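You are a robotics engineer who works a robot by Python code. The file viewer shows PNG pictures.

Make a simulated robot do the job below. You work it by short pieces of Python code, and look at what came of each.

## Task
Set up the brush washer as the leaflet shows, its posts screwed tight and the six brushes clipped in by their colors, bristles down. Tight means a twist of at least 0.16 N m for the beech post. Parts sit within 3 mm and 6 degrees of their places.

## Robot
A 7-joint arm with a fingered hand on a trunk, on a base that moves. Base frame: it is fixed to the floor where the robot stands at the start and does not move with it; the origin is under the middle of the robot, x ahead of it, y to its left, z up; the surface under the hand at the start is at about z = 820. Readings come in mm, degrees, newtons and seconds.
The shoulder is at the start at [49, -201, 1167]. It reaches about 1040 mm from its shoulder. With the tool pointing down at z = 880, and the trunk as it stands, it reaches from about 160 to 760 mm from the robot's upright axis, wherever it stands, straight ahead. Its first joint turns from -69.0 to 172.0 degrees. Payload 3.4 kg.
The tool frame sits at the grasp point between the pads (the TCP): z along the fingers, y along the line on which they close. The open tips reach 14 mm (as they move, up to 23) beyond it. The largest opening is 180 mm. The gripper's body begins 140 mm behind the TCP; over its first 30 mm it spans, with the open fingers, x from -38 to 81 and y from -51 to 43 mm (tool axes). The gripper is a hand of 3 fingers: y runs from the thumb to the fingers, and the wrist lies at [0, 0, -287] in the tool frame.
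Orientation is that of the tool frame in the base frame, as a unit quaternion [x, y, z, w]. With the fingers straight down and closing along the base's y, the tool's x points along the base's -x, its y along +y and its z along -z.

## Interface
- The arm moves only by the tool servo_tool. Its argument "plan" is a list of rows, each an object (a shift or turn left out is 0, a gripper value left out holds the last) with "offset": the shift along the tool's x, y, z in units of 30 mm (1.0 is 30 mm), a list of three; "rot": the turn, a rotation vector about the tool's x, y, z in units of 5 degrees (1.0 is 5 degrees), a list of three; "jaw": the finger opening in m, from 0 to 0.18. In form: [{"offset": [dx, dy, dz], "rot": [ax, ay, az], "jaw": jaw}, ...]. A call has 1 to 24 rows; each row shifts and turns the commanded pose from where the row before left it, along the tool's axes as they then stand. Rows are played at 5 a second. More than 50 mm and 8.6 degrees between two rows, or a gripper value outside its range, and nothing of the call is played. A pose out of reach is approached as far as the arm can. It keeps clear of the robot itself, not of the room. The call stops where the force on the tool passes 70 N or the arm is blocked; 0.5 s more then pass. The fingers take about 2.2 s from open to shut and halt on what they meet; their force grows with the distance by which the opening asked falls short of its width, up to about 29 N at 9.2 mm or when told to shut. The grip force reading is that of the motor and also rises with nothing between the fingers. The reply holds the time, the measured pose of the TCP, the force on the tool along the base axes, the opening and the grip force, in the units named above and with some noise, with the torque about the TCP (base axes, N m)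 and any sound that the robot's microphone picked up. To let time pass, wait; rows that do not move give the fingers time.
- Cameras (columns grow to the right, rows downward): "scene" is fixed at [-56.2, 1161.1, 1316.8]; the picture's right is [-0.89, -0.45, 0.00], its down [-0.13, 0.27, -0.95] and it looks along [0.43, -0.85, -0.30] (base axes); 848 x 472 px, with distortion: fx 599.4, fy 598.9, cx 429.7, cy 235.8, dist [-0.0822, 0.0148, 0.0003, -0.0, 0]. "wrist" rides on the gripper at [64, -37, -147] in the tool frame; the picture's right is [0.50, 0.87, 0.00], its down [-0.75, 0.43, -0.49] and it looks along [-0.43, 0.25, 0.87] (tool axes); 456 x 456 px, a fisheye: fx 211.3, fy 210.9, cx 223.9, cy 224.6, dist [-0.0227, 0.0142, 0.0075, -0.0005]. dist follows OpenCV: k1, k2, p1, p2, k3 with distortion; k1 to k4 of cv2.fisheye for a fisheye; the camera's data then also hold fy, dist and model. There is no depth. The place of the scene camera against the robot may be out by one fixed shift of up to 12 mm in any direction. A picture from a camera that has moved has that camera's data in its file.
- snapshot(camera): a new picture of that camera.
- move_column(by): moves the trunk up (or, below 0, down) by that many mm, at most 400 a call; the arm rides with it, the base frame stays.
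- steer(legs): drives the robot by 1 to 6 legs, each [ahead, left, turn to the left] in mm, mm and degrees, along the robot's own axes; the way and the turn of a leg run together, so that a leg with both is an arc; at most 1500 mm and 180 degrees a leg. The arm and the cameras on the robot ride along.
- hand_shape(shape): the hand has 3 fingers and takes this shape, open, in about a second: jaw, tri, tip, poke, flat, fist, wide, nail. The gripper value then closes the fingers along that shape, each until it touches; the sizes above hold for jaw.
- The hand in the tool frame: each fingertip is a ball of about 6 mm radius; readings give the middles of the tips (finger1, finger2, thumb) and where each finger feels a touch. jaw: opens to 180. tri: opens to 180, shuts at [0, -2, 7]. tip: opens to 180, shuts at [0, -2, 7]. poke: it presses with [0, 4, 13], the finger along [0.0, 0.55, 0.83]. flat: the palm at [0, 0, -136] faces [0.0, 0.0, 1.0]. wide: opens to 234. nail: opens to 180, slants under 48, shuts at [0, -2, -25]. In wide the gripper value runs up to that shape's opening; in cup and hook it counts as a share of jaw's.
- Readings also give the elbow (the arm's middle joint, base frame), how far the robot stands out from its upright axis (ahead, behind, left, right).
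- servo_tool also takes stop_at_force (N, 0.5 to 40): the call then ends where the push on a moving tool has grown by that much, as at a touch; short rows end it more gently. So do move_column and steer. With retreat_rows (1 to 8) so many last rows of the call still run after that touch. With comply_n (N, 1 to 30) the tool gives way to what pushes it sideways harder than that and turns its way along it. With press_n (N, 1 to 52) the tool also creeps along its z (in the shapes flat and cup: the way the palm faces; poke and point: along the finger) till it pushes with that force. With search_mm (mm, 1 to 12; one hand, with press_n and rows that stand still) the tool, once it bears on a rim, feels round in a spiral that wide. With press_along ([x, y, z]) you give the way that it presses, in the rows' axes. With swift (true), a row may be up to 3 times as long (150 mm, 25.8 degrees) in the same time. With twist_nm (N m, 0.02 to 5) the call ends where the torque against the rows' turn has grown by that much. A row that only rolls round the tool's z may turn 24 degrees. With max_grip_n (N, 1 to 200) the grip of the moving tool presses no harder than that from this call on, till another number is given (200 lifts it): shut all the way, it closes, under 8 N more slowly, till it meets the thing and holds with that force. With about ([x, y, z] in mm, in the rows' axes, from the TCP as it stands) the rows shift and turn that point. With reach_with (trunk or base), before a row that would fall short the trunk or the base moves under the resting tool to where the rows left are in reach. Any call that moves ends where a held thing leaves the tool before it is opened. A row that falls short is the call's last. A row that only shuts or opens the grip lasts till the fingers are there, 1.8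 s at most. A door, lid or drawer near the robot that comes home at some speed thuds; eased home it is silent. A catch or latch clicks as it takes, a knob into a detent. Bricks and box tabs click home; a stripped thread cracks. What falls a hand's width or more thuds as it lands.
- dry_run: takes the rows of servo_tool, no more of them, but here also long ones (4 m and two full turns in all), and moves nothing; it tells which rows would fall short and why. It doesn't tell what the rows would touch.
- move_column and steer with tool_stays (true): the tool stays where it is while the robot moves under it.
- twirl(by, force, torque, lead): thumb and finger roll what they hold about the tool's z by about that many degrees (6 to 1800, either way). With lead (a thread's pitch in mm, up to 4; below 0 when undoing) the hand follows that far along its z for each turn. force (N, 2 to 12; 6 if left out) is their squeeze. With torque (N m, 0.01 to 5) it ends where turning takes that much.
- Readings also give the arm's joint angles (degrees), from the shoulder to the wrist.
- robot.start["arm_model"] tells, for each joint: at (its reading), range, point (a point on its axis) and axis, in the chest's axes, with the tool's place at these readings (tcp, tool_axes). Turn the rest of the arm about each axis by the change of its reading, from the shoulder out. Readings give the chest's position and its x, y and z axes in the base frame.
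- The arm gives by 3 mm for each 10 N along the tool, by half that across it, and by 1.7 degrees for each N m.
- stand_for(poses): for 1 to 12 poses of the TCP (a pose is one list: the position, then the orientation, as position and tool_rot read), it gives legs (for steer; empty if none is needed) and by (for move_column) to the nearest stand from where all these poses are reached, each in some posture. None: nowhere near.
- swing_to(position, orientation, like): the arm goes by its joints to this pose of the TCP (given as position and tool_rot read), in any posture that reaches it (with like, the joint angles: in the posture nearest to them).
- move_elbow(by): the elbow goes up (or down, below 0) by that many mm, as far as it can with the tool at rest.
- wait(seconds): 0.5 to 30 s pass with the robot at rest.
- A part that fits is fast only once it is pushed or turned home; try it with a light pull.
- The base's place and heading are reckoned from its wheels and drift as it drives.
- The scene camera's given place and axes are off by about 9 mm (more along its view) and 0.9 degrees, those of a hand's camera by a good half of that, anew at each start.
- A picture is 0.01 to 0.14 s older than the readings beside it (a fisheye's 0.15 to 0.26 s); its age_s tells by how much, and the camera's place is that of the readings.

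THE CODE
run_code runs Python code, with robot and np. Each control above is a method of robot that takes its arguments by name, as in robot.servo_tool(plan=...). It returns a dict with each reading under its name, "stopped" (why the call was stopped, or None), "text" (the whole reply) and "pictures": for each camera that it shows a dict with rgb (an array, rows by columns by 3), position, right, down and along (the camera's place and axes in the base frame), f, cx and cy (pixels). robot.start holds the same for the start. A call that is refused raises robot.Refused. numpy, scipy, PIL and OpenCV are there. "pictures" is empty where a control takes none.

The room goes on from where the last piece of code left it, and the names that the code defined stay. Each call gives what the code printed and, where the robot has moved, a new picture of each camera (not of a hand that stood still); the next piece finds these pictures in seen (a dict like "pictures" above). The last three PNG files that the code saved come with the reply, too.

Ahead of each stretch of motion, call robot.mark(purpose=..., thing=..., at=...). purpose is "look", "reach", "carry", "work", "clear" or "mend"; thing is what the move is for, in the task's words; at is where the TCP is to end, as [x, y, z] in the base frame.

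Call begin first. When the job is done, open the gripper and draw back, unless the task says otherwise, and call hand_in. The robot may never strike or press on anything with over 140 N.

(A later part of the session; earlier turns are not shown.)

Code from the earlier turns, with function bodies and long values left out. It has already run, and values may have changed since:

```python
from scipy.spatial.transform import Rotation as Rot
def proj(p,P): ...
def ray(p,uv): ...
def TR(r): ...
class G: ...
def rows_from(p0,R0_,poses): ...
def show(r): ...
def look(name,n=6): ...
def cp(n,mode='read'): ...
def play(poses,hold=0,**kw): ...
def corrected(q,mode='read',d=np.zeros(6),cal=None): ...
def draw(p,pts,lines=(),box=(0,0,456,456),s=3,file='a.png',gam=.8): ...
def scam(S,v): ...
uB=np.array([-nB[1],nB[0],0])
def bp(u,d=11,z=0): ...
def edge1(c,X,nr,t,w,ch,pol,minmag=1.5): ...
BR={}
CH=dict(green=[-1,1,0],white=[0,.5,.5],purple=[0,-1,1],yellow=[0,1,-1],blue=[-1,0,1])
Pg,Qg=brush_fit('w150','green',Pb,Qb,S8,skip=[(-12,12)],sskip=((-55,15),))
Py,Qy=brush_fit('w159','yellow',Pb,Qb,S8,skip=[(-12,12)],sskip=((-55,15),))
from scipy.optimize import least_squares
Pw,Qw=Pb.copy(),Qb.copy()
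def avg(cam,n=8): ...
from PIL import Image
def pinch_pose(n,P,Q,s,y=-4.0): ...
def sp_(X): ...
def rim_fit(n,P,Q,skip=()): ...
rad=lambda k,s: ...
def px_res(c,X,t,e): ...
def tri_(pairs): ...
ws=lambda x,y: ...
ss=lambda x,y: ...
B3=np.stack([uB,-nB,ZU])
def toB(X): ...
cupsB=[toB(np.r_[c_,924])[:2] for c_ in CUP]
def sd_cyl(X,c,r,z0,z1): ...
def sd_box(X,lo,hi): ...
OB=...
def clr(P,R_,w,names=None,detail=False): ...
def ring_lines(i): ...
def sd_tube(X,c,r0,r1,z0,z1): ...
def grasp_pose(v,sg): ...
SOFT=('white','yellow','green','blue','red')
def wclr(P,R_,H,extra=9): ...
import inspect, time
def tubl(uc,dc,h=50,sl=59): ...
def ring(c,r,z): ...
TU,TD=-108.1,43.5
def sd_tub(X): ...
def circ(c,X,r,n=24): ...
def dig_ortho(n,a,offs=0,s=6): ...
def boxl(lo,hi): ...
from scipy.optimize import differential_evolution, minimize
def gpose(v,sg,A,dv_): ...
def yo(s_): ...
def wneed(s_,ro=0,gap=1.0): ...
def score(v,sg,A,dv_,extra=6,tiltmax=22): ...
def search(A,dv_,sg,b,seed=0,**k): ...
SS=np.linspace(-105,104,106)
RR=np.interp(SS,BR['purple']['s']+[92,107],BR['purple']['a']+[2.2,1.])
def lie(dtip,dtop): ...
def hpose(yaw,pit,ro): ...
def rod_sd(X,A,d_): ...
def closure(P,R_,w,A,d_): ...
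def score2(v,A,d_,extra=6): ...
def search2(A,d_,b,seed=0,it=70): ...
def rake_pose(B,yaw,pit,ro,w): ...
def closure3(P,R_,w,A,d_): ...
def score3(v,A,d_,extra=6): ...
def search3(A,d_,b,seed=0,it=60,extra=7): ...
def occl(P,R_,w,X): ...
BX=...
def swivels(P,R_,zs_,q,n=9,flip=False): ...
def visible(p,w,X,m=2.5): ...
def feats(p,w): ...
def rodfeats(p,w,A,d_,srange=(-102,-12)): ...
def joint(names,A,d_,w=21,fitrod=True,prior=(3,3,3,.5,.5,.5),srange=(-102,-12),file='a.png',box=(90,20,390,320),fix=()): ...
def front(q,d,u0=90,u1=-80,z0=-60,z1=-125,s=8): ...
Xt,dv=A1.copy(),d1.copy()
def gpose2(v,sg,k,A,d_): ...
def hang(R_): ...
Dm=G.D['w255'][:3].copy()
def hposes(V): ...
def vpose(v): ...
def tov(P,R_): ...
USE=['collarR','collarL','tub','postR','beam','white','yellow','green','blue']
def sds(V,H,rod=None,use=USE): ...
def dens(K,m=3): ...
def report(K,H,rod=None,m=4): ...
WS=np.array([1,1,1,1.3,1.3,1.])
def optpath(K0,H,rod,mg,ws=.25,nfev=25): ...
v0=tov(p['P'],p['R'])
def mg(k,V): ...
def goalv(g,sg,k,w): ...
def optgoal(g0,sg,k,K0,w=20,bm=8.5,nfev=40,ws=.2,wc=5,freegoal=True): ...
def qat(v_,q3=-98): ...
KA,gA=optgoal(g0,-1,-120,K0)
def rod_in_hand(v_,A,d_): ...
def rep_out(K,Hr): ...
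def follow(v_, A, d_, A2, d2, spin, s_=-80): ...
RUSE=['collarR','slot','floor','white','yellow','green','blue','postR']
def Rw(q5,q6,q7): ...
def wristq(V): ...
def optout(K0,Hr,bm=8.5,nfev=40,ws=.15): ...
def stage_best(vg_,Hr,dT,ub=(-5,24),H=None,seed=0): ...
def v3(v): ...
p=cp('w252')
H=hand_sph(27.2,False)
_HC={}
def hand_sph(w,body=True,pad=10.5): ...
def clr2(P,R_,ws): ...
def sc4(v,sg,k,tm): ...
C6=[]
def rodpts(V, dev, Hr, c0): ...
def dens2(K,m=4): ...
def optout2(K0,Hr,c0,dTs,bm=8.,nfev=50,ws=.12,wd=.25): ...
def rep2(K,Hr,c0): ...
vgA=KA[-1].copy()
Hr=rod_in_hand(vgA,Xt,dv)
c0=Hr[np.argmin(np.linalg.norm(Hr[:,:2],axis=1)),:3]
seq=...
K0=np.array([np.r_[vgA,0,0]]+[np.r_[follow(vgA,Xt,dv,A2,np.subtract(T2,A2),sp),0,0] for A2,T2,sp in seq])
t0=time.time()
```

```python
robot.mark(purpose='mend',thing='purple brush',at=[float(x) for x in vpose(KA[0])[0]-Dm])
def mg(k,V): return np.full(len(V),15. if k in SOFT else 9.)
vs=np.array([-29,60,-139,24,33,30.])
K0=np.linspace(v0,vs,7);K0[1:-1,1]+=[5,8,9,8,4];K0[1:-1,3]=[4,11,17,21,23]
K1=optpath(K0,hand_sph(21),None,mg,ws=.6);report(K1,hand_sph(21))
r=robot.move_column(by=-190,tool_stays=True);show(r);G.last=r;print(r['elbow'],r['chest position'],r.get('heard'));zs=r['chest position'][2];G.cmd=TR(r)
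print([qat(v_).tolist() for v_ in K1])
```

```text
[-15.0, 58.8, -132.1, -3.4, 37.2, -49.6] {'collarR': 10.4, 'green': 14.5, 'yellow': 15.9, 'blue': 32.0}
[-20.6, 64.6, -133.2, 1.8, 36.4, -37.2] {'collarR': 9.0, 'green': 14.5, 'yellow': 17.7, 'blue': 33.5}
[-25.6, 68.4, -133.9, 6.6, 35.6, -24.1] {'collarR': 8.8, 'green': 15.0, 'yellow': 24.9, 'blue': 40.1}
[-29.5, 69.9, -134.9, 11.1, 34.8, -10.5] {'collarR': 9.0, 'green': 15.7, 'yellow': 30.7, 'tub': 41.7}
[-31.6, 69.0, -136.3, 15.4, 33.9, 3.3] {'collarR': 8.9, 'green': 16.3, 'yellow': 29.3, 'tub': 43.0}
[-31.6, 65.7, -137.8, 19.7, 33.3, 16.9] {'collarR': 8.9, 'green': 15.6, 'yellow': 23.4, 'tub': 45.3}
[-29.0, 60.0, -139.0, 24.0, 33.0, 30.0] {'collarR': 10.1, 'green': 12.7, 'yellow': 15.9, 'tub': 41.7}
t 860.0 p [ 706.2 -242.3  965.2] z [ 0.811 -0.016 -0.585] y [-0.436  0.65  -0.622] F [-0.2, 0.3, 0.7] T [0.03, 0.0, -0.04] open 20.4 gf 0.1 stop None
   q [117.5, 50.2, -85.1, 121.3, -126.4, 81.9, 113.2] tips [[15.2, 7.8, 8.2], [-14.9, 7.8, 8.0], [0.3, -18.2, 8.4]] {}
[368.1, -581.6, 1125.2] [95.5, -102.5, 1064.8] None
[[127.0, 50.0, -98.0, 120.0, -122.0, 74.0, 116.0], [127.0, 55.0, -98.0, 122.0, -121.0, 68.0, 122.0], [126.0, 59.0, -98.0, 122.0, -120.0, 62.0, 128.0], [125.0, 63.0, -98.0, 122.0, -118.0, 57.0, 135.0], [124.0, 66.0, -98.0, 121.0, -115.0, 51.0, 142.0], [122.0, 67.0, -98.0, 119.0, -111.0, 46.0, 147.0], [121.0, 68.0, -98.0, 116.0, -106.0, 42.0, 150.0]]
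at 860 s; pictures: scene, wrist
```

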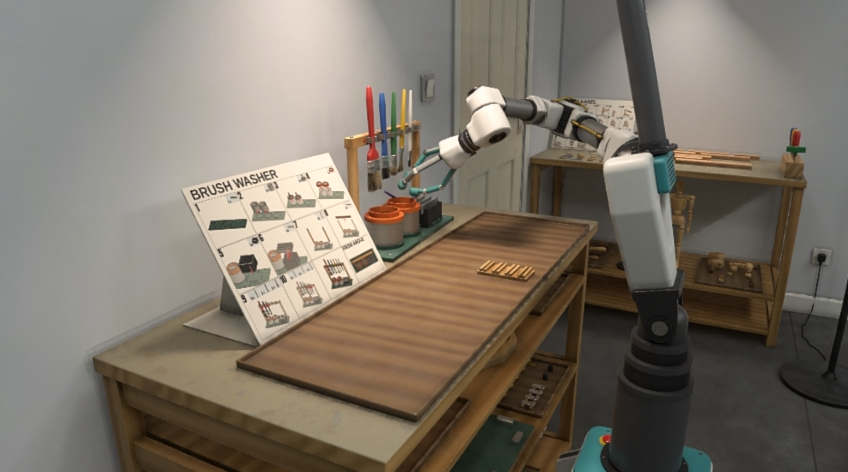

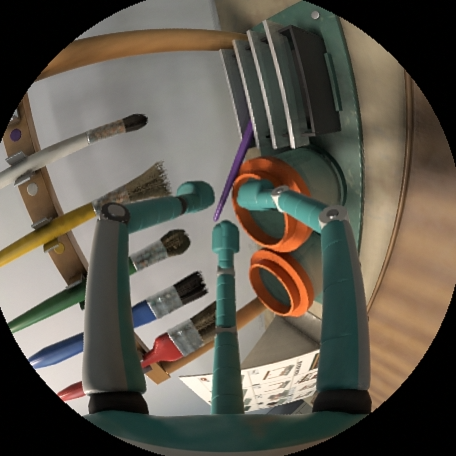

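```python
look('w256',16);G.D['w256']=G.D['w255'].copy();DP=G.D['w255']*[1,1,1,.3,.3,.3]
joint(['w253','w254','w255','w256'],Xt,dv,fix=('w253','w254','w255'),file=None)
def cmdv(v_,D):
    P,R_=vpose(v_);return P-D[:3],Rot.from_rotvec(np.radians(D[3:])).as_matrix().T@R_
def runv(K,n,m=2,jaw=None,smooth=True,**kw):
    # rows through the knots K (map frame), from the present command
    p=cp(n);V=dens2(np.r_[tov(p['P'],p['R'])[None],np.asarray(K)[:,:6]],m)
    if smooth and len(V)>4: V[1:-1]=(V[:-2]+2*V[1:-1]+V[2:])/4
    Rc=G.cmd[1]@p['R'].T;dP=G.cmd[0]-p['P'];ps=[]
    for i,v_ in enumerate(V[1:]):
        P,R_=vpose(v_);ps.append((P+dP,Rc@R_,None if jaw is None else jaw/1000))
    txt=robot.dry_run(plan=rows_from(*G.cmd,ps)[:24])['text']
    assert 'every row is in reach' in txt,txt[:400]
    return play(ps,**kw)
r=runv(K1[1:],'w256',m=2,hold=2,stop_at_force=3)
print(r.get('heard'),r['chest position'])
look('w257',30);G.D['w257']=G.D['w256'].copy();S8=avg('scene',24)
A1,d1=joint(['w253','w254','w255','w256','w257'],Xt,dv,box=(60,40,400,400))
p=cp('w257');print(tov(p['P'],p['R']).round(1))
```

```text
w256 [ 706.4 -243.3  964.5]
w253 [ 6.42  7.95  1.29 -0.23  0.21  0.7 ] {'bore1': (8, -0.0), 'flb1': (1, 0.1), 'rim1': (1, 0.2), 'bore0': (13, 0.1), 'rim0': (3, 0.0), 'slat0': (20, 0.1), 'slat1': (20, -0.2), 'slat2': (20, 0.1), 'postR': (26, 0.0), 'rod': (9, 0.1), 'end': (1, -0.2)}
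w254 [4.86 8.94 1.77 0.14 0.61 1.01] {'bore1': (7, 0.3), 'flb1': (9, -0.9), 'rim1': (5, 0.0), 'bore0': (2, 0.6), 'rim0': (7, -0.2), 'slat0': (20, -0.2), 'slat1': (20, -0.2), 'slat2': (20, 0.3), 'postR': (23, 0.1), 'rod': (23, 0.0), 'end': (1, -0.3)}
w255 [5.13 4.51 1.69 0.47 1.35 1.6 ] {'bore1': (6, 0.2), 'flb1': (9, -0.2), 'rim1': (5, 0.4), 'bore0': (13, 0.2), 'rim0': (7, 0.2), 'slat0': (20, -0.2), 'slat1': (20, -0.0), 'slat2': (20, 0.4), 'postR': (21, 0.1), 'rod': (23, 0.0), 'end': (1, 0.1)}
w256 [4.25 5.02 3.1  0.45 1.55 1.3 ] {'bore1': (6, 0.4), 'flb1': (9, -0.2), 'rim1': (5, 0.5), 'bore0': (14, 0.3), 'rim0': (8, 0.1), 'slat0': (20, -0.3), 'slat1': (20, -0.1), 'slat2': (20, 0.3), 'postR': (21, 0.0), 'rod': (23, -0.0), 'end': (1, 0.4)}
rod top [  16.7    0.2 -151.1] dir [-0.819  0.197 -0.539] tip [-158.5   42.3 -266.5]
t 863.4 p [ 707.5 -255.9  957.4] z [ 0.763  0.374 -0.528] y [-0.155  0.898  0.412] F [-0.1, 0.6, 0.8] T [0.01, -0.04, -0.01] open 20.4 gf 0.1 stop None
   q [101.4, 68.1, -74.6, 118.0, -111.5, 49.7, 150.2] tips [[15.2, 7.8, 8.2], [-14.9, 7.8, 8.0], [0.3, -18.2, 8.4]] {'mean force': [0.23, -0.05, 0.06]}
   err [1.  0.5 0.5] [ 0.25  0.14 -0.19]
None [92.4, -104.8, 1066.6]
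w257 [ 707.3 -256.   956.5]
w253 [ 6.5   8.05  1.63 -0.29  0.42  0.72] {'bore1': (8, -0.2), 'flb1': (1, -0.2), 'rim1': (1, 0.2), 'bore0': (11, 0.0), 'rim0': (3, -0.1), 'slat0': (20, 0.1), 'slat1': (20, -0.2), 'slat2': (20, 0.1), 'postR': (26, -0.0), 'rod': (9, -0.1), 'end': (1, -0.4)}
w254 [4.64 8.44 3.12 0.37 1.26 1.26] {'bore1': (7, 0.0), 'flb1': (7, -1.0), 'rim1': (5, 0.6), 'bore0': (15, 0.3), 'rim0': (5, -0.1), 'slat0': (20, -0.2), 'slat1': (20, -0.1), 'slat2': (20, 0.4), 'postR': (23, 0.1), 'rod': (23, 0.0), 'end': (1, -0.0)}
w255 [4.97 4.49 1.8  0.47 1.31 1.62] {'bore1': (6, 0.2), 'flb1': (10, -0.3), 'rim1': (5, 0.4), 'bore0': (13, 0.2), 'rim0': (6, 0.1), 'slat0': (20, -0.1), 'slat1': (20, -0.1), 'slat2': (20, 0.4), 'postR': (21, 0.1), 'rod': (23, 0.0), 'end': (1, -0.1)}
w256 [4.11 5.16 3.14 0.42 1.47 1.27] {'bore1': (7, 0.5), 'flb1': (9, -0.3), 'rim1': (5, 0.3), 'bore0': (14, 0.3), 'rim0': (7, 0.1), 'slat0': (20, -0.2), 'slat1': (20, -0.1), 'slat2': (20, 0.3), 'postR': (21, 0.0), 'rod': (23, -0.0), 'end': (1, 0.3)}
w257 [3.19 2.38 2.68 0.36 1.68 2.82] {'bore1': (7, 0.2), 'flb1': (10, -0.6), 'rim1': (1, 0.0), 'bore0': (2, 0.2), 'slat1': (3, 0.6), 'slat2': (8, -0.5), 'postR': (26, 0.0), 'rod': (17, -0.1), 'end': (1, 0.1)}
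rod top [  17.3   -0.2 -151.3] dir [-0.824  0.211 -0.525] tip [-159.1   45.  -263.7]
[ -30.8   60.5 -139.4   25.5   33.2   30.3]
at 863 s; pictures: scene, wrist, a.png
```

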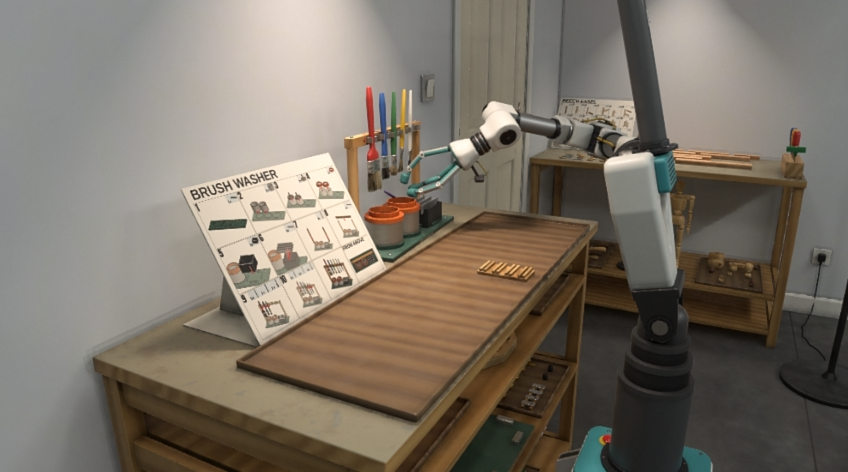

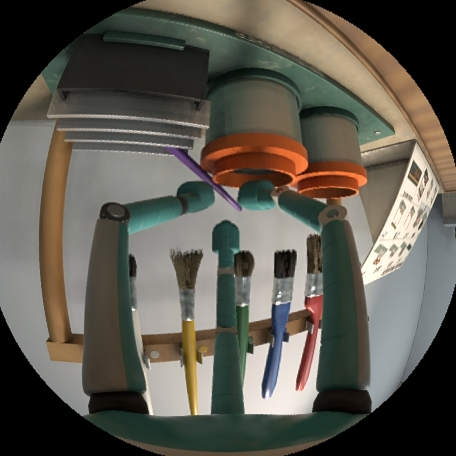

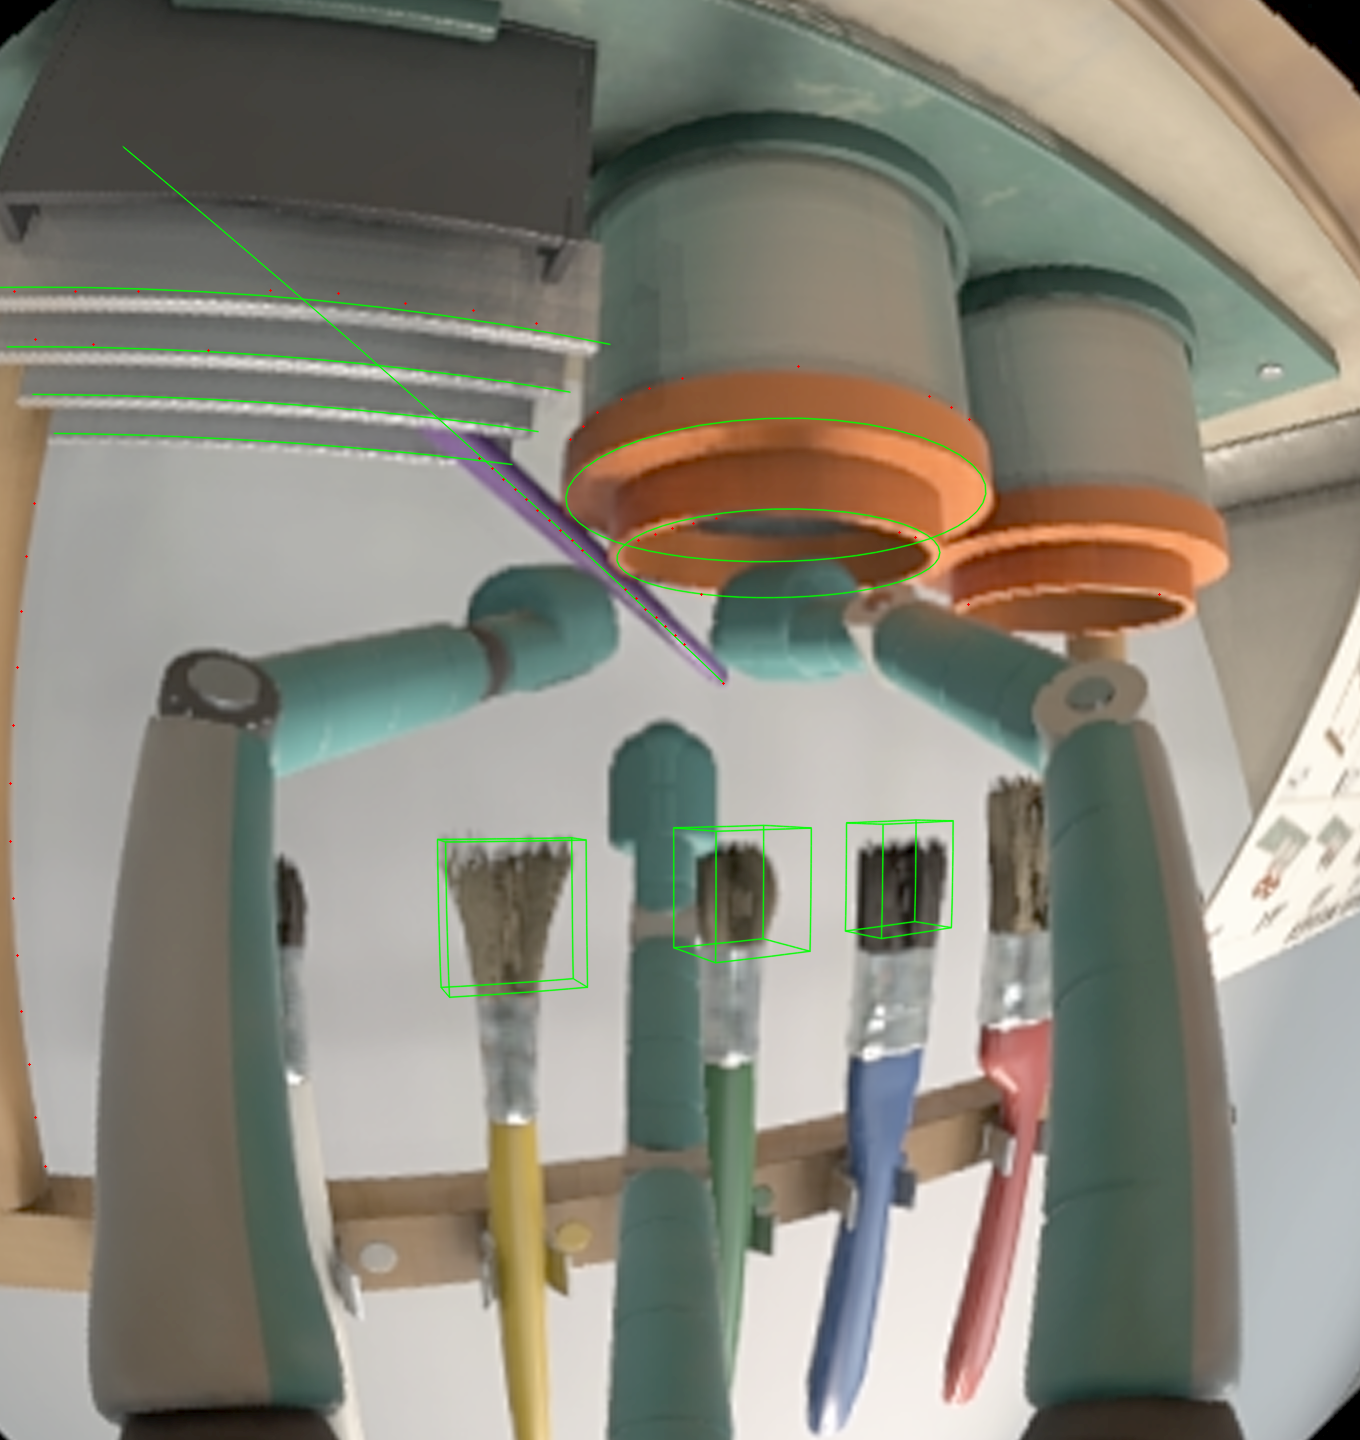

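```python
from scipy.ndimage import map_coordinates
PN=['cRu','cRd','cRz','cLu','cLd','cLz','slz','sl0','sl1','sl2','sl3']+[b+k for b in('yellow','green','blue','white') for k in('u0','d0','u1','d1','z')]+['Au','Ad','Az','Tu','Td','Tz']
PI={k:i for i,k in enumerate(PN)};PR=np.array([1.5,1.5,1.2,1.5,1.5,1.2,1.,1.5,1.5,1.5,1.5]+[.6,.8,2,2,2]*4+[5]*6);MP=np.zeros(len(PN))
HB_={'yellow':(toB(Py),B3@Qy[:,0]),'green':(toB(Pg),B3@Qg[:,0]),'white':(toB(Pw),B3@Qw[:,0]),'blue':(toB(G.fin['blue'][0]),B3@G.fin['blue'][1][:,0])}
RA0,RD0=toB(Xt),B3@dv
def Amat(**k):
    A=np.zeros((3,len(PN)))
    for nm,v in k.items(): A[:,PI[nm]]=v
    return A
EU,ED,EZ=np.eye(3)
def flist(C,rod=True):
    F=[];OR=[1,-.3,-.7]   # name,X0,A,t,radius,normal,channel,polarity
    for ci,pf in((1,'cR'),(0,'cL')):
        c_=cupsB[ci];A=Amat(**{pf+'u':EU,pf+'d':ED,pf+'z':EZ});v=C-np.r_[c_,-174.5];v[2]=0;v/=np.linalg.norm(v)
        for a in np.radians(np.arange(0,360,10)):
            e=np.array([np.cos(a),np.sin(a),0]);t=np.array([-e[1],e[0],0]);f=e@v
            if f<-.55 and e[1]<-.55 and (e[0]>-.1 or ci==0) and not(ci==0 and e[0]>.3): F.append((pf+'rim',np.r_[c_,-174.5]+38.3*e,A,t,0,EZ*.5+e*.5,OR,-1))
            if f>.6: F.append((pf+'flb',np.r_[c_,-200]+50.5*e,A,t,0,-EZ,OR,-1))
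        sd_=np.cross(EZ,v)
        for z in(-192,-194,-196,-198):
            for sg in(1,-1):
                if ci==1 and (sd_*sg)[0]>0 or ci==0 and (sd_*sg)[0]<0: continue
                F.append((pf+'side',np.r_[c_,z],A,EZ,50.5,sd_*sg,OR,-1))
    for k,dk in enumerate((-33,-11,11,33)):
        if k:
            for u in np.arange(-150,-60,14.): F.append(('slat',np.array([u,TD+dk,-203]),Amat(**{'slz':EZ,'sl%d'%k:ED}),EU,0,EZ,[1,1,1],'ridge'))
    def both(nm,X,A,t,r_,ch,pol=-1):
        sd_=np.cross(t,C-X);sd_/=np.linalg.norm(sd_)
        for sg in(1,-1): F.append((nm,X,A,t,r_,sd_*sg,ch,pol))
    for z in np.arange(-180,-20,16.): both('post',np.array([-185,0,z]),Amat(),EZ,12.5,[1,0,-1])
    for u in(-160,-130,-76,-68,-22,-14,36,90): F.append(('beam',np.array([u,-11,-11.]),Amat(),EU,0,-EZ,[1,0,-1],-1));F.append(('beam',np.array([u,11,11.]),Amat(),EU,0,EZ,[1,0,-1],-1))
    for b,ss in(('yellow',(-70,-55,-40,-28,26,31,36,41)),('green',(-70,-55,-40,-28,28,34,40,46))):
        P,t=HB_[b]
        for s_ in ss:
            f=s_/100;both(b,P+t*s_,Amat(**{b+'u0':EU*(1-f),b+'d0':ED*(1-f),b+'u1':EU*f,b+'d1':ED*f}),t,np.interp(s_,BR[b]['s'],BR[b]['a']),CH[b])
    P,t=HB_['green']
    for s_,r_ in((56,7.5),(62,7.8),(68,8.1),(74,8.4),(92,11.3)):
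        f=s_/100
        if s_>90: both('mop',P+t*s_,Amat(greenu0=EU*(1-f),greend0=ED*(1-f),greenu1=EU*f,greend1=ED*f),t,r_,[1,1,1],1)
    for b in('yellow','green'):
        P,t=HB_[b];s_=BR[b]['fer'][0];f=s_/100;v=C-P;v-=t*(v@t);v/=np.linalg.norm(v);sd_=np.cross(t,v);r_=np.interp(s_,BR[b]['s'],BR[b]['a'])
        for y in(-2,0,2): F.append((b+'fer',P+t*s_+v*r_+sd_*y,Amat(**{b+'z':EZ,b+'u0':EU*(1-f),b+'d0':ED*(1-f),b+'u1':EU*f,b+'d1':ED*f}),sd_,0,t,CH[b],-1))
    if rod:
        for s_ in np.arange(-101,-14,5.):
            f=(s_+107)/100;both('rod',RA0+RD0*(s_+107),Amat(Au=EU*(1-f),Ad=ED*(1-f),Az=EZ*(1-f),Tu=EU*f,Td=ED*f,Tz=EZ*f),RD0,np.interp(s_,BR['purple']['s'],BR['purple']['a']),CH['purple'])
        v=C-RA0;v/=np.linalg.norm(v);t=np.cross(v,RD0);t/=np.linalg.norm(t);nr=np.cross(v,t);nr*=-np.sign(nr@RD0)
        for i in range(3): F.append(('end',RA0+RD0*2,Amat(Au=EU,Ad=ED,Az=EZ),t,2.,nr,CH['purple'],-1))
    return F
def ridge(p,X,nr,t,wd):
    a=proj(p,np.array([X,X+t]));n_=np.array([-(a[1]-a[0])[1],(a[1]-a[0])[0]]);n_/=np.linalg.norm(n_);tt=np.array([n_[1],-n_[0]]);s=np.arange(-wd-2,wd+2.01,.25);g=p['rgb'].astype(float).mean(2)
    pr=np.mean([map_coordinates(g,(a[0]+s[:,None]*n_+tt*k)[:,::-1].T,order=1) for k in(-3,-1.5,0,1.5,3)],0);pr=np.convolve(pr,np.hanning(11)/np.hanning(11).sum(),'same');k=8+np.argmax(pr[8:-8])
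    if k in(8,len(s)-9) or pr[k]-np.min(pr[6:-6])<8: return None
    return a[0]+n_*s[k]
def measure(n,wd,w,rod):
    p=cp(n);C=toB(p['position']);o=[]
    for nm,X0,A,t,r_,nr,ch,pol in flist(C,rod):
        X=X0+A@MP+nr*r_;Xw=bp(*X)
        if not visible(p,w,Xw,2. if nm in('rod','end') else 3.): continue
        u=ridge(p,Xw,B3.T@nr,B3.T@t,wd) if pol=='ridge' else edge1(p,Xw,B3.T@nr,B3.T@t,min(wd,3) if nm=='rod' else wd,ch,pol,2.)
        if u is None: continue
        ry=ray(p,u);Cm=np.array([p['right'],p['down'],p['along']]);m=np.cross(X-C,t)
        o.append((nm,X0,A,t,r_,np.sign(m@nr),Cm@ry/np.linalg.norm(ry),u))
    return o
OBS={};WOP={}
def bundle(names,free,rod=True,wds=(5,3,2),fitmap=True,file='a.png',box=(60,40,400,400),prior=(3,3,3,.45,.45,.45),s=4,fitrod=True):
    global MP
    idx=[i for i,k in enumerate(PN) if (fitmap and i<len(PN)-6) or (fitrod and i>=len(PN)-6)]
    for wd in wds:
        for n in names:
            if n in free or n not in OBS: OBS[n]=measure(n,wd,WOP.get(n,21),rod)
        AR={n:[np.array([o[k] for o in OBS[n]]) for k in range(1,7)] for n in names}
        def unp(x):
            M=MP.copy();M[idx]=x[:len(idx)];D={n:G.D[n] for n in names};D.update({n:x[len(idx)+6*i:len(idx)+6*i+6] for i,n in enumerate(free)});return M,D
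        def res(x,rep=False):
            M,D=unp(x);r=[M/PR*.4];info={}
            for n in names:
                p=corrected(G.pics[n],'read',D[n]);X0,A,t,r_,sg,rc=AR[n];ry=rc@np.array([p['right'],p['down'],p['along']])@B3.T;V=X0+A@M-toB(p['position'])
                m=np.cross(ry,t);m/=np.linalg.norm(m,axis=1)[:,None];e=((V*m).sum(1)*sg+r_)/np.linalg.norm(V,axis=1)*211;info[n]=e
                r+=[e,.8*(D[n]-DP)/np.array(prior)]
            return info if rep else np.concatenate(r)
        x0=np.r_[MP[idx],np.concatenate([G.D[n] for n in free])];s_=least_squares(res,x0,loss='soft_l1',f_scale=.4);info=res(s_.x,True);MP,D=unp(s_.x)
        for n in free: G.D[n]=D[n]
    for n in free:
        nm=np.array([o[0] for o in OBS[n]]);print(n,G.D[n].round(2),'mad',np.median(abs(info[n])).round(2),' '.join('%s:%d/%.1f'%(k,(nm==k).sum(),np.median(info[n][nm==k])) for k in dict.fromkeys(nm)))
    if fitmap: print({k:round(float(MP[i]),1) for k,i in PI.items() if abs(MP[i])>.25})
    A=RA0+MP[-6:-3];T=RA0+RD0*100+MP[-3:];d_=(T-A)/np.linalg.norm(T-A);print('rod',A.round(1),d_.round(3),'tip',(A+d_*214).round(1))
    n=free[-1];p=cp(n);print('hand',tov(p['P'],p['R']).round(1))
    if file: draw(p,[o[7] for o in OBS[n]],[np.linspace(bp(*A),bp(*(A+d_*214)),20)]+BX+[ring(cupsB[1]+MP[:2],38.3,-174.5+MP[2])],box=box,s=s,file=file,gam=.65)
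    return bp(*A),B3.T@d_
DP=G.D['w252'].copy();NM=['w253','w254','w255','w256','w257']
for n in NM: G.D[n]=DP.copy()
G.D['w254'][:3]-=uB*2.5
t0=time.time();A1,d1=bundle(NM,NM,wds=(6,4,2.5,2));print(time.time()-t0)
```

```text
w253 [ 6.75  8.33  0.62 -0.38 -0.41  0.38] mad 0.19 cRflb:1/-1.0 cRrim:2/-0.0 cLflb:8/0.2 cLside:4/-0.1 slat:21/-0.2 post:20/-0.2 beam:5/-0.5 yellow:8/0.1 green:15/0.1 mop:1/-0.1 yellowfer:3/-0.1 greenfer:3/0.3 rod:19/-0.0 end:3/0.0
w254 [ 5.88  9.34  1.41 -0.16  0.03  0.7 ] mad 0.18 cRflb:7/-0.0 cRrim:6/0.1 cRside:1/0.2 cLflb:8/-0.1 cLrim:1/0.2 cLside:4/-0.0 slat:21/0.0 post:18/-0.2 beam:9/-1.2 yellow:9/0.1 green:12/0.0 mop:2/0.3 greenfer:3/-0.1 rod:36/-0.1 end:3/-0.1
w255 [ 7.1   6.44 -0.61 -0.26 -0.16  0.54] mad 0.13 cRflb:6/-0.1 cRrim:6/0.0 cLflb:8/0.1 cLrim:2/0.1 cLside:4/0.1 slat:21/0.0 post:17/-0.1 beam:10/-0.7 yellow:11/0.1 green:9/-0.0 mop:2/0.0 yellowfer:3/0.2 greenfer:3/-0.1 rod:36/0.0 end:3/0.0
w256 [ 6.12  6.84  0.53 -0.24 -0.1   0.32] mad 0.12 cRflb:6/0.0 cRrim:6/0.0 cLflb:9/0.1 cLrim:2/0.3 cLside:4/-0.1 slat:21/-0.0 post:18/-0.1 beam:10/-0.6 yellow:11/0.1 green:9/0.1 mop:2/-0.0 yellowfer:3/-0.0 greenfer:3/-0.0 rod:36/-0.0 end:3/-0.2
w257 [ 6.24  6.   -0.13 -0.2  -0.43  0.65] mad 0.15 cRflb:11/0.1 cRrim:1/0.2 cRside:2/0.3 cLflb:8/-0.1 cLside:4/0.0 slat:21/-0.0 post:20/-0.0 beam:7/-0.2 yellow:16/0.1 green:7/-0.0 mop:1/-0.2 yellowfer:3/-0.0 greenfer:3/-0.1 rod:32/0.1 end:3/0.5
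{'cRu': 0.5, 'cRd': -2.6, 'cRz': -0.4, 'cLu': -0.6, 'cLd': -2.3, 'cLz': -0.9, 'slz': 1.9, 'sl1': 0.7, 'sl2': 0.9, 'sl3': 0.4, 'yellowu0': 0.3, 'yellowd1': -0.4, 'yellowz': 0.7, 'greenu0': -0.5, 'greend0': -0.5, 'greenu1': 0.3, 'greend1': -3.7, 'greenz': 0.5, 'Au': 0.4, 'Ad': -2.4, 'Az': -0.6, 'Tu': -0.3, 'Td': -1.3, 'Tz': 0.7}
rod [  16.9   -2.2 -152. ] [-0.825  0.209 -0.525] tip [-159.7   42.5 -264.2]
hand [ -27.4   57.2 -142.2   22.4   31.6   28.5]
17.02618956565857
at 863 s; pictures: a.png
```

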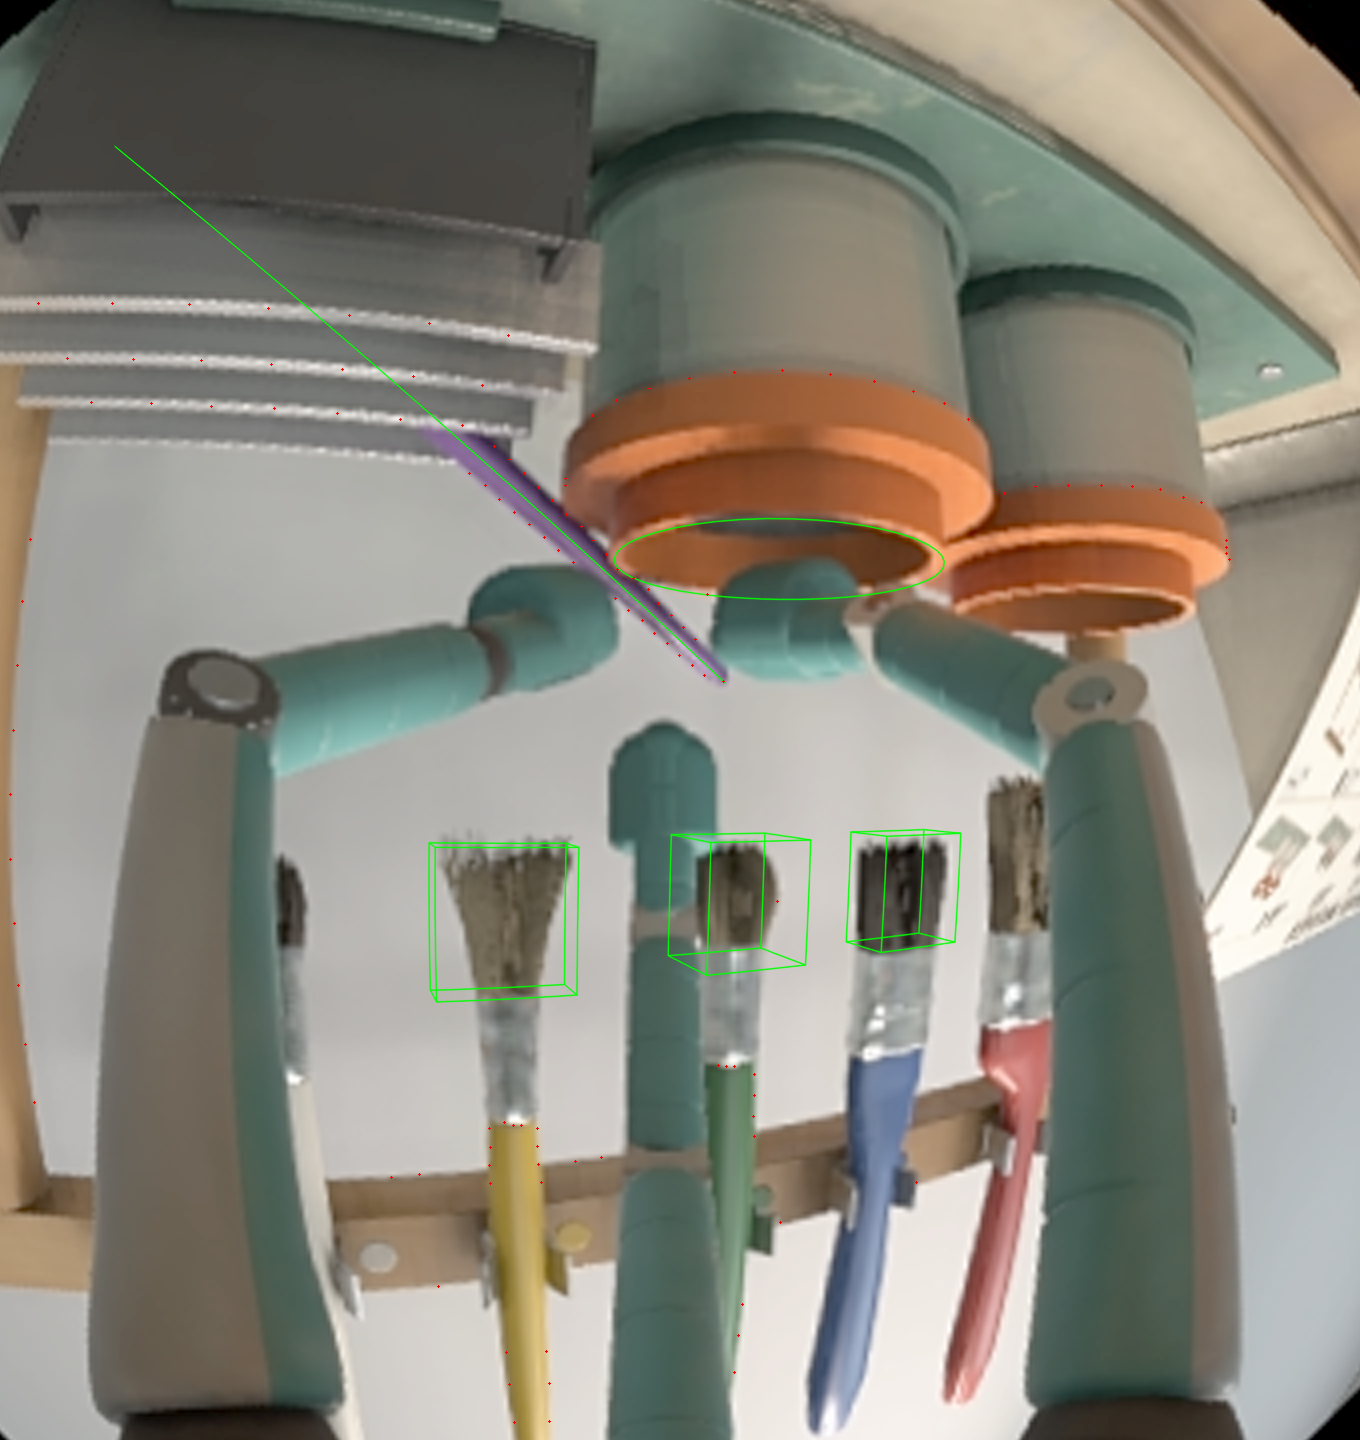

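```python
_src=inspect.getsource(flist).replace("            if f>.6: F.append((pf+'flb'","            if f>.7 and ci==1: F.append((pf+'top',np.r_[c_,-174.5]+36.7*e,A,t,0,EZ,[1,1,1],'ridge'))\n            if f>.6: F.append((pf+'flb'")
exec(_src)
A1,d1=bundle(NM,NM,wds=(2.5,2),file=None)
def bpos(b,s_):
    P,t=HB_[b];f=s_/100;g=lambda k:MP[PI[b+k]];return P+t*s_+[g('u0')*(1-f)+g('u1')*f,g('d0')*(1-f)+g('d1')*f,g('z')]
print('green',bpos('green',0).round(1),bpos('green',95).round(1),'yellow',bpos('yellow',0).round(1),bpos('yellow',105).round(1))
Image.fromarray(np.concatenate([front(cp('w255'),bpos('green',95)[1]),front(cp('w257'),bpos('green',95)[1]),front(cp('w257'),bpos('yellow',105)[1])],0)).save('a.png')
```

```text
w253 [ 6.96  8.41  0.95 -0.32 -0.17  0.39] mad 0.25 cRtop:4/0.6 cRrim:2/-0.2 cLflb:7/0.2 cLside:4/-0.0 slat:21/-0.2 post:20/-0.2 beam:6/-0.5 yellow:8/0.2 green:15/0.2 mop:1/-0.2 yellowfer:3/-0.1 greenfer:3/0.4 rod:19/-0.0 end:3/-0.1
w254 [ 5.97  9.3   1.66 -0.18  0.26  0.7 ] mad 0.19 cRflb:7/-0.1 cRtop:3/0.7 cRrim:6/-0.1 cLflb:7/-0.1 cLrim:1/0.3 cLside:4/0.1 slat:21/0.0 post:18/-0.1 beam:9/-1.0 yellow:9/0.1 green:12/-0.1 mop:2/0.2 greenfer:3/-0.2 rod:36/-0.1 end:3/-0.1
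w255 [ 7.03  6.29 -0.29 -0.24  0.06  0.6 ] mad 0.15 cRtop:3/0.6 cRflb:6/0.1 cRrim:6/-0.3 cLflb:8/-0.0 cLrim:2/0.2 cLside:4/0.1 slat:21/0.0 post:17/-0.1 beam:10/-0.7 yellow:11/0.1 green:9/-0.1 mop:2/0.0 yellowfer:3/0.2 greenfer:3/-0.1 rod:36/0.0 end:3/0.1
w256 [ 6.12  6.73  0.84 -0.24  0.13  0.33] mad 0.12 cRtop:3/0.8 cRflb:6/0.0 cRrim:6/-0.1 cLflb:9/0.1 cLrim:2/0.4 cLside:4/-0.1 slat:21/0.0 post:18/-0.1 beam:10/-0.7 yellow:11/0.2 green:9/0.1 mop:2/-0.0 yellowfer:3/-0.0 greenfer:3/0.0 rod:36/0.0 end:3/-0.2
w257 [ 6.11  5.92  0.23 -0.18 -0.18  0.68] mad 0.18 cRflb:11/0.7 cRtop:7/1.6 cRrim:1/-0.0 cRside:2/-0.0 cLflb:8/-0.0 cLside:4/-0.1 slat:21/0.0 post:20/-0.0 beam:8/-0.3 yellow:16/0.1 green:7/-0.0 mop:1/-0.3 yellowfer:3/0.1 greenfer:3/0.0 rod:32/0.1 end:3/0.4
{'cRu': 0.7, 'cRd': -1.6, 'cRz': -0.3, 'cLu': -0.6, 'cLd': -2.0, 'cLz': -0.5, 'slz': 2.1, 'sl1': 1.0, 'sl2': 1.1, 'sl3': 0.5, 'yellowd0': -0.5, 'yellowd1': -1.3, 'yellowz': 1.0, 'greenu0': -0.6, 'greend0': -1.1, 'greend1': -3.6, 'greenz': 0.7, 'Au': 0.3, 'Ad': -2.3, 'Az': -0.5, 'Tu': -0.3, 'Td': -1.1, 'Tz': 0.7}
rod [  16.8   -2.  -151.8] [-0.825  0.208 -0.526] tip [-159.7   42.6 -264.3]
hand [ -27.5   57.4 -141.8   22.6   31.8   28.7]
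green [ 7.2 24.7 -2.4] [  6.9  23.  -97.4] yellow [-48.4  23.3   2.1] [ -48.1   16.7 -102.7]
at 863 s; pictures: a.png
```

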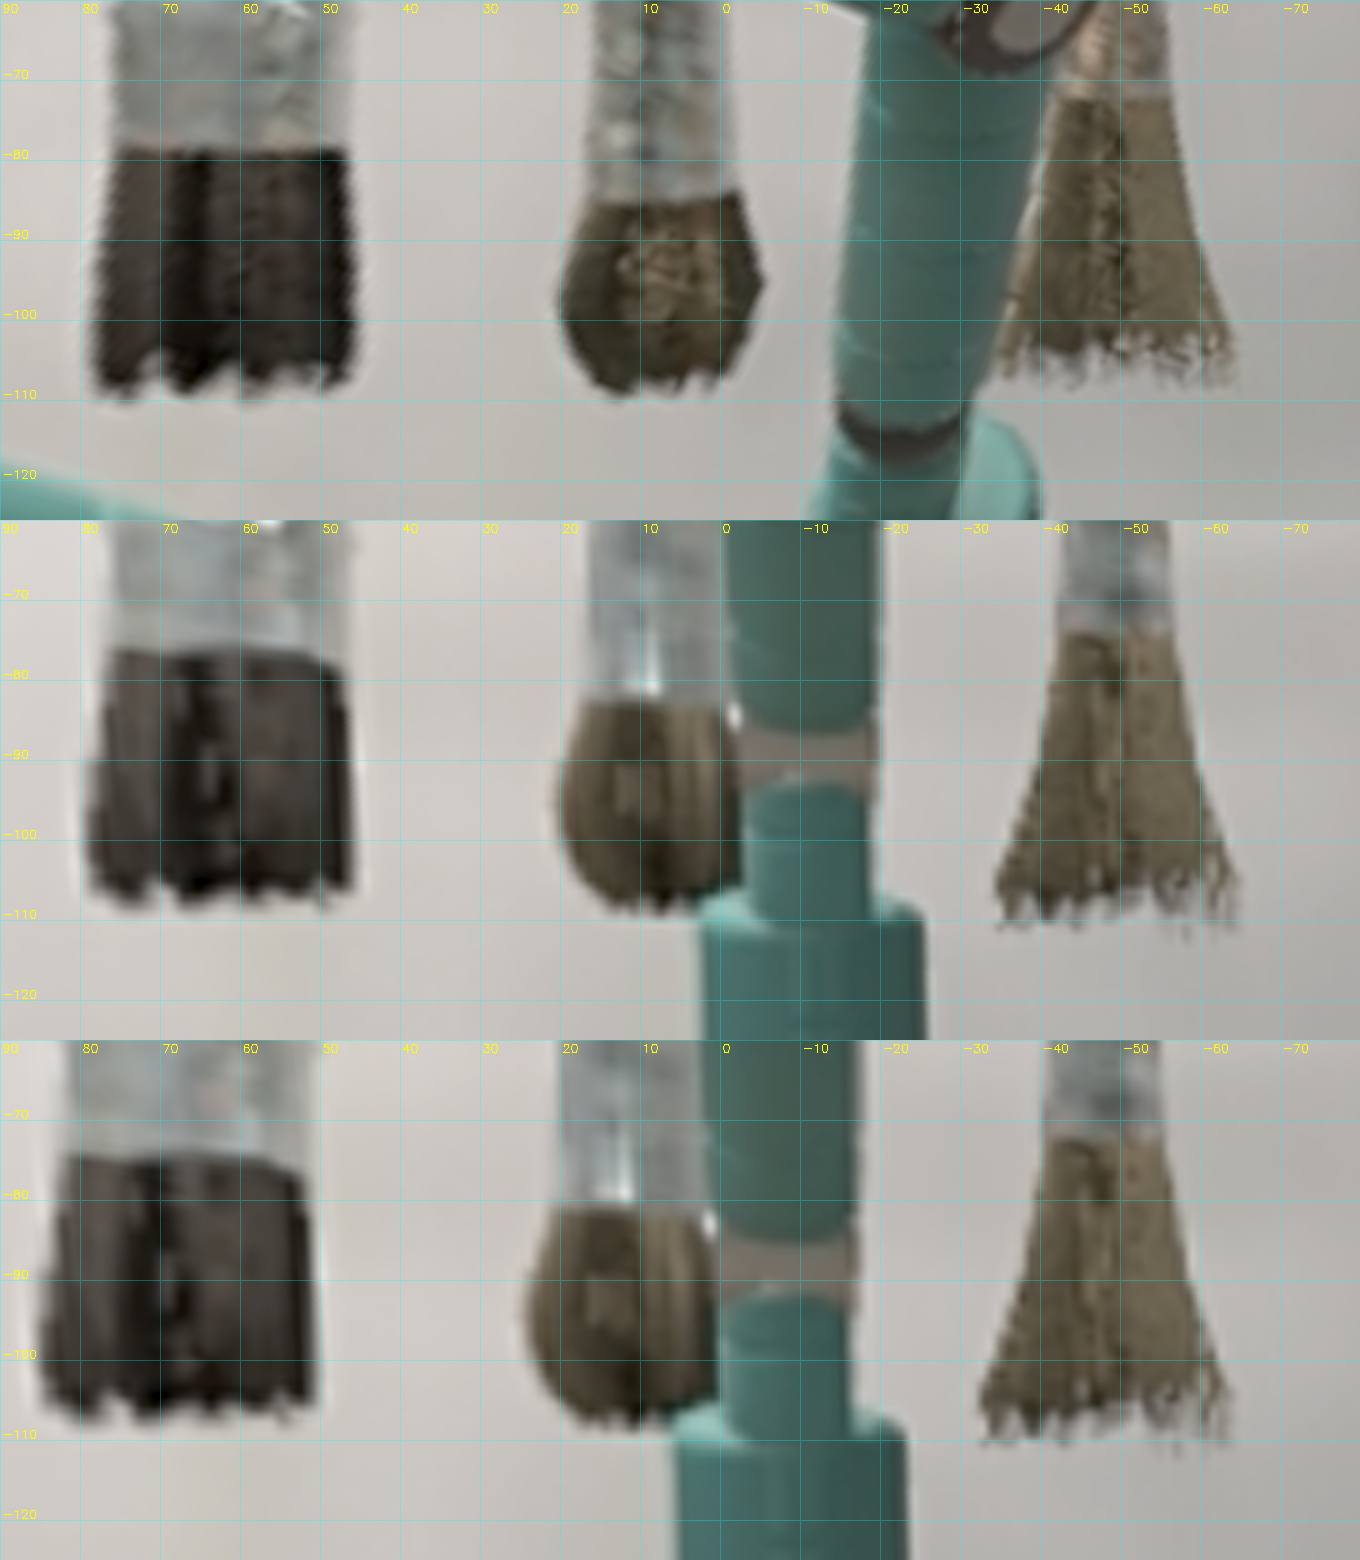

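```python
cR=cupsB[1]+[.6,-1.8];zR=-.4
OB['collarR']=lambda X:np.minimum.reduce([sd_tube(X,cR,35,38.3,-200,-174.5+zR),sd_tube(X,cR,35,50.5,-200,-188.5+zR),sd_cyl(X,cR,45,-270,-200)])
OB['green']=lambda X:np.minimum(sd_cyl(X,(7.5,23.3),7.6,-107.5,-92)-4.2,sd_cyl(X,(7.5,24),9.2,-92,108))
OB['yellow']=lambda X:np.minimum.reduce([sd_box(X,(-64.5,13.5,-110.5),(-32.3,20.5,-98)),sd_box(X,(-61,14,-98),(-35.5,21.5,-85)),sd_box(X,(-58,14,-85),(-39,25,-45)),sd_box(X,(-55,15,-45),(-41,36,114))])
OB['blue']=lambda X:sd_box(X,(47,18,-110),(76,32,111))
Xt,dv=A1.copy(),d1.copy();dvb=B3@dv
X=toB(Xt+dv*(SS[:,None]+107));print('rod vs collar',(OB['collarR'](X)-RR).min().round(1),'slot',(OB['slot'](X[:-4])-RR[:-4]).min().round(1))
p=cp('w257');v0=tov(p['P'],p['R'])
def optgoal(g0,sg,k,K0,w=20,bm=8.5,nfev=40,ws=.2,wc=5):
    H=hand_sph(w);Hs=hand_sph(w,False,7.5);Hc=hand_sph(11,False);Hcs=hand_sph(12,False,6.5)
    def unp(x):
        vg_,tilt=goalv(x[:4],sg,k,w);return np.r_[K0[:1],x[4:].reshape(-1,6),vg_[None]],tilt
    def res(x):
        K,tilt=unp(x);V=dens2(K,4);o=sds(V,H,None,['collarR','yellow','green','blue','white']);dist=np.linalg.norm(V[:,:3]-K[-1,:3],axis=1);r=[]
        o['rod']=sds(V,Hs,(Xt,dv),[])['rod'];oc=sds(K[-1:],Hc)
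        for kk,v in o.items():
            m=1.3+.1*dist.clip(0,20) if kk=='rod' else bm+.06*dist if kk in SOFT else 0+.18*dist.clip(0,25)
            e=np.maximum(0,m[:,None]-v).max(1);r.append(e*6 if kk=='rod' else e*(1+e*.5) if kk in SOFT else e*wc)
            if kk in SOFT: e=np.maximum(0,bm-oc[kk]).max(1);r.append(2*e*(1+e*.5))
        r.append(np.maximum(0,.3-sds(K[-1:],Hcs,None,['collarR'])['collarR']).max(1)*wc)
        r.append([max(0,abs(tilt)-10)*2,max(0,abs(x[3])-4)*3,max(0,-88-x[0])*3]);r.append((x[:4]-g0)*.02);r.append(np.maximum(0,48-K[:,3]-K[:,4])*2)
        return np.concatenate(r+[(np.diff(K,2,0)*WS).ravel()*ws,(np.diff(K,1,0)*WS).ravel()*.08])
    s=least_squares(res,np.r_[g0,K0[1:-1].ravel()],max_nfev=nfev,x_scale=2.);K,tilt=unp(s.x)
    print('goal',s.x[:4].round(1),'tilt',round(tilt,1),'cost',round(s.cost,1));report(K,H);print('  rod',sds(dens2(K,4),Hs,(Xt,dv),[])['rod'].min().round(1),'closed',{a:round(b,1) for a,b in clr2(*vpose(K[-1]),(12,)).items()});return K,s.x[:4]
g0=np.array([-80,32,42,4.]);K0=KA.copy();K0[0]=v0;K0[1:,1]-=2
KA,gA=optgoal(g0,-1,-120,K0,w=20.5)
for v_ in KA: print(qat(v_,-78))
```

```text
rod vs collar 1.0 slot -2.6
goal [-79.1  31.5  43.2   6.1] tilt -4.8 cost 267.1
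[-27.5, 57.4, -141.8, 22.6, 31.8, 28.7] {'collarR': 9.8, 'green': 14.2, 'yellow': 16.0, 'tub': 39.3}
[-24.9, 45.4, -151.1, 23.3, 30.0, 28.8] {'collarR': 5.6, 'green': 12.3, 'yellow': 13.1, 'tub': 30.5}
[-22.1, 30.0, -150.3, 19.5, 28.3, 27.2] {'collarR': 7.3, 'yellow': 8.2, 'green': 8.3, 'tub': 30.5}
[-17.0, 10.1, -144.2, 17.2, 35.7, 30.7] {'yellow': 7.0, 'green': 7.1, 'collarR': 10.3, 'white': 32.7}
[-14.4, 9.4, -148.4, 20.4, 38.1, 31.1] {'collarR': 7.7, 'yellow': 8.8, 'green': 8.8, 'white': 31.1}
[-14.3, 8.7, -152.8, 23.5, 40.0, 30.5] {'collarR': 4.8, 'green': 8.4, 'yellow': 8.5, 'white': 28.3}
[-11.1, 5.8, -160.0, 31.5, 43.2, 29.4] {'collarR': -0.2, 'yellow': 6.4, 'green': 6.7, 'white': 17.5}
  rod 0.5 closed {'collarR': -1.7, 'tub': 29.3, 'white': 17.4, 'yellow': 6.8, 'green': 6.3, 'blue': 49.4, 'slim': -0.5}
[ 103.   68.  -78.  118. -111.   48.  150.]
[ 101.   68.  -78.  116. -113.   44.  150.]
[ 101.   65.  -78.  117. -122.   46.  158.]
[ 105.   58.  -78.  110. -114.   56.  157.]
[ 104.   58.  -78.  107. -109.   55.  151.]
[ 104.   58.  -78.  104. -104.   55.  143.]
[103.  57. -78.  98. -93.  55. 126.]
at 863 s; pictures: none, as the robot has not moved
```

```python
robot.mark(purpose='mend',thing='purple brush',at=[float(x) for x in cmdv(KA[-1],G.D['w257'])[0]])
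r=runv(KA[1:3],'w257',m=3,hold=2,stop_at_force=2.5)
print(r.get('heard'))
def step_look(n,n0,w=20.5,fitmap=False,**k):
    global A1,d1,S8
    look(n,24);S8=avg('scene',20);G.D[n]=G.D[n0].copy();WOP[n]=w;NM.append(n)
    A1,d1=bundle(NM,[n],wds=(3.5,2.2,2),fitmap=fitmap,**k);p=cp(n);print({a:round(b,1) for a,b in clr2(p['P'],p['R'],(w,)).items()})
def scene_ov(n,w=20.5,file='b.png'):
    p=cp(n);c=scam(S8,G.sv);H=hand_sph(w,False)
    draw(c,[],[circ(c,p['P']+p['R']@h[:3],h[3]) for h in H[[0,4,8,18,30,34,38,48,60,64,68,78]]]+[np.linspace(A1,A1+d1*60,5),ring(cR,38.3,-174.5+zR)],box=(365,155,445,215),s=14,file=file,gam=.7)
step_look('w258','w257',box=(110,90,350,330),s=5);scene_ov('w258')
```

```text
t 865.3 p [ 734.  -250.3  947.6] z [ 0.812  0.344 -0.472] y [-0.145  0.902  0.407] F [0.2, 0.2, 0.1] T [0.05, 0.02, 0.01] open 20.4 gf 0.0 stop None
   q [98.7, 65.1, -74.1, 117.6, -121.8, 48.3, 157.1] tips [[15.2, 7.8, 8.2], [-14.9, 7.8, 8.0], [0.3, -18.2, 8.4]] {'mean force': [-0.06, -0.41, 0.35]}
   err [ 0.5 -1.2 -0.7] [ 0.32 -0.01 -0.29]
None
w258 [ 732.9 -248.2  947.1]
w258 [ 6.28  5.98  1.26 -0.43  0.09  1.04] mad 0.24 cRflb:11/0.9 cRtop:5/1.7 cLflb:8/0.0 cLrim:1/0.6 cLside:3/-0.3 slat:21/-0.0 post:20/-0.0 beam:6/-0.3 yellow:16/-0.0 green:10/-0.2 mop:2/-0.3 yellowfer:3/-0.6 greenfer:3/-0.1 rod:29/0.1 end:3/0.0
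rod [  16.8   -1.9 -151.8] [-0.824  0.205 -0.528] tip [-159.5   42.1 -264.9]
hand [ -22.6   30.7 -150.4   19.7   28.4   27.1]
{'collarR': 8.4, 'tub': 31.8, 'white': 48.1, 'yellow': 8.1, 'green': 8.7, 'blue': 54.8, 'slim': 8.4}
at 865 s; pictures: scene, wrist, a.png, b.png
```

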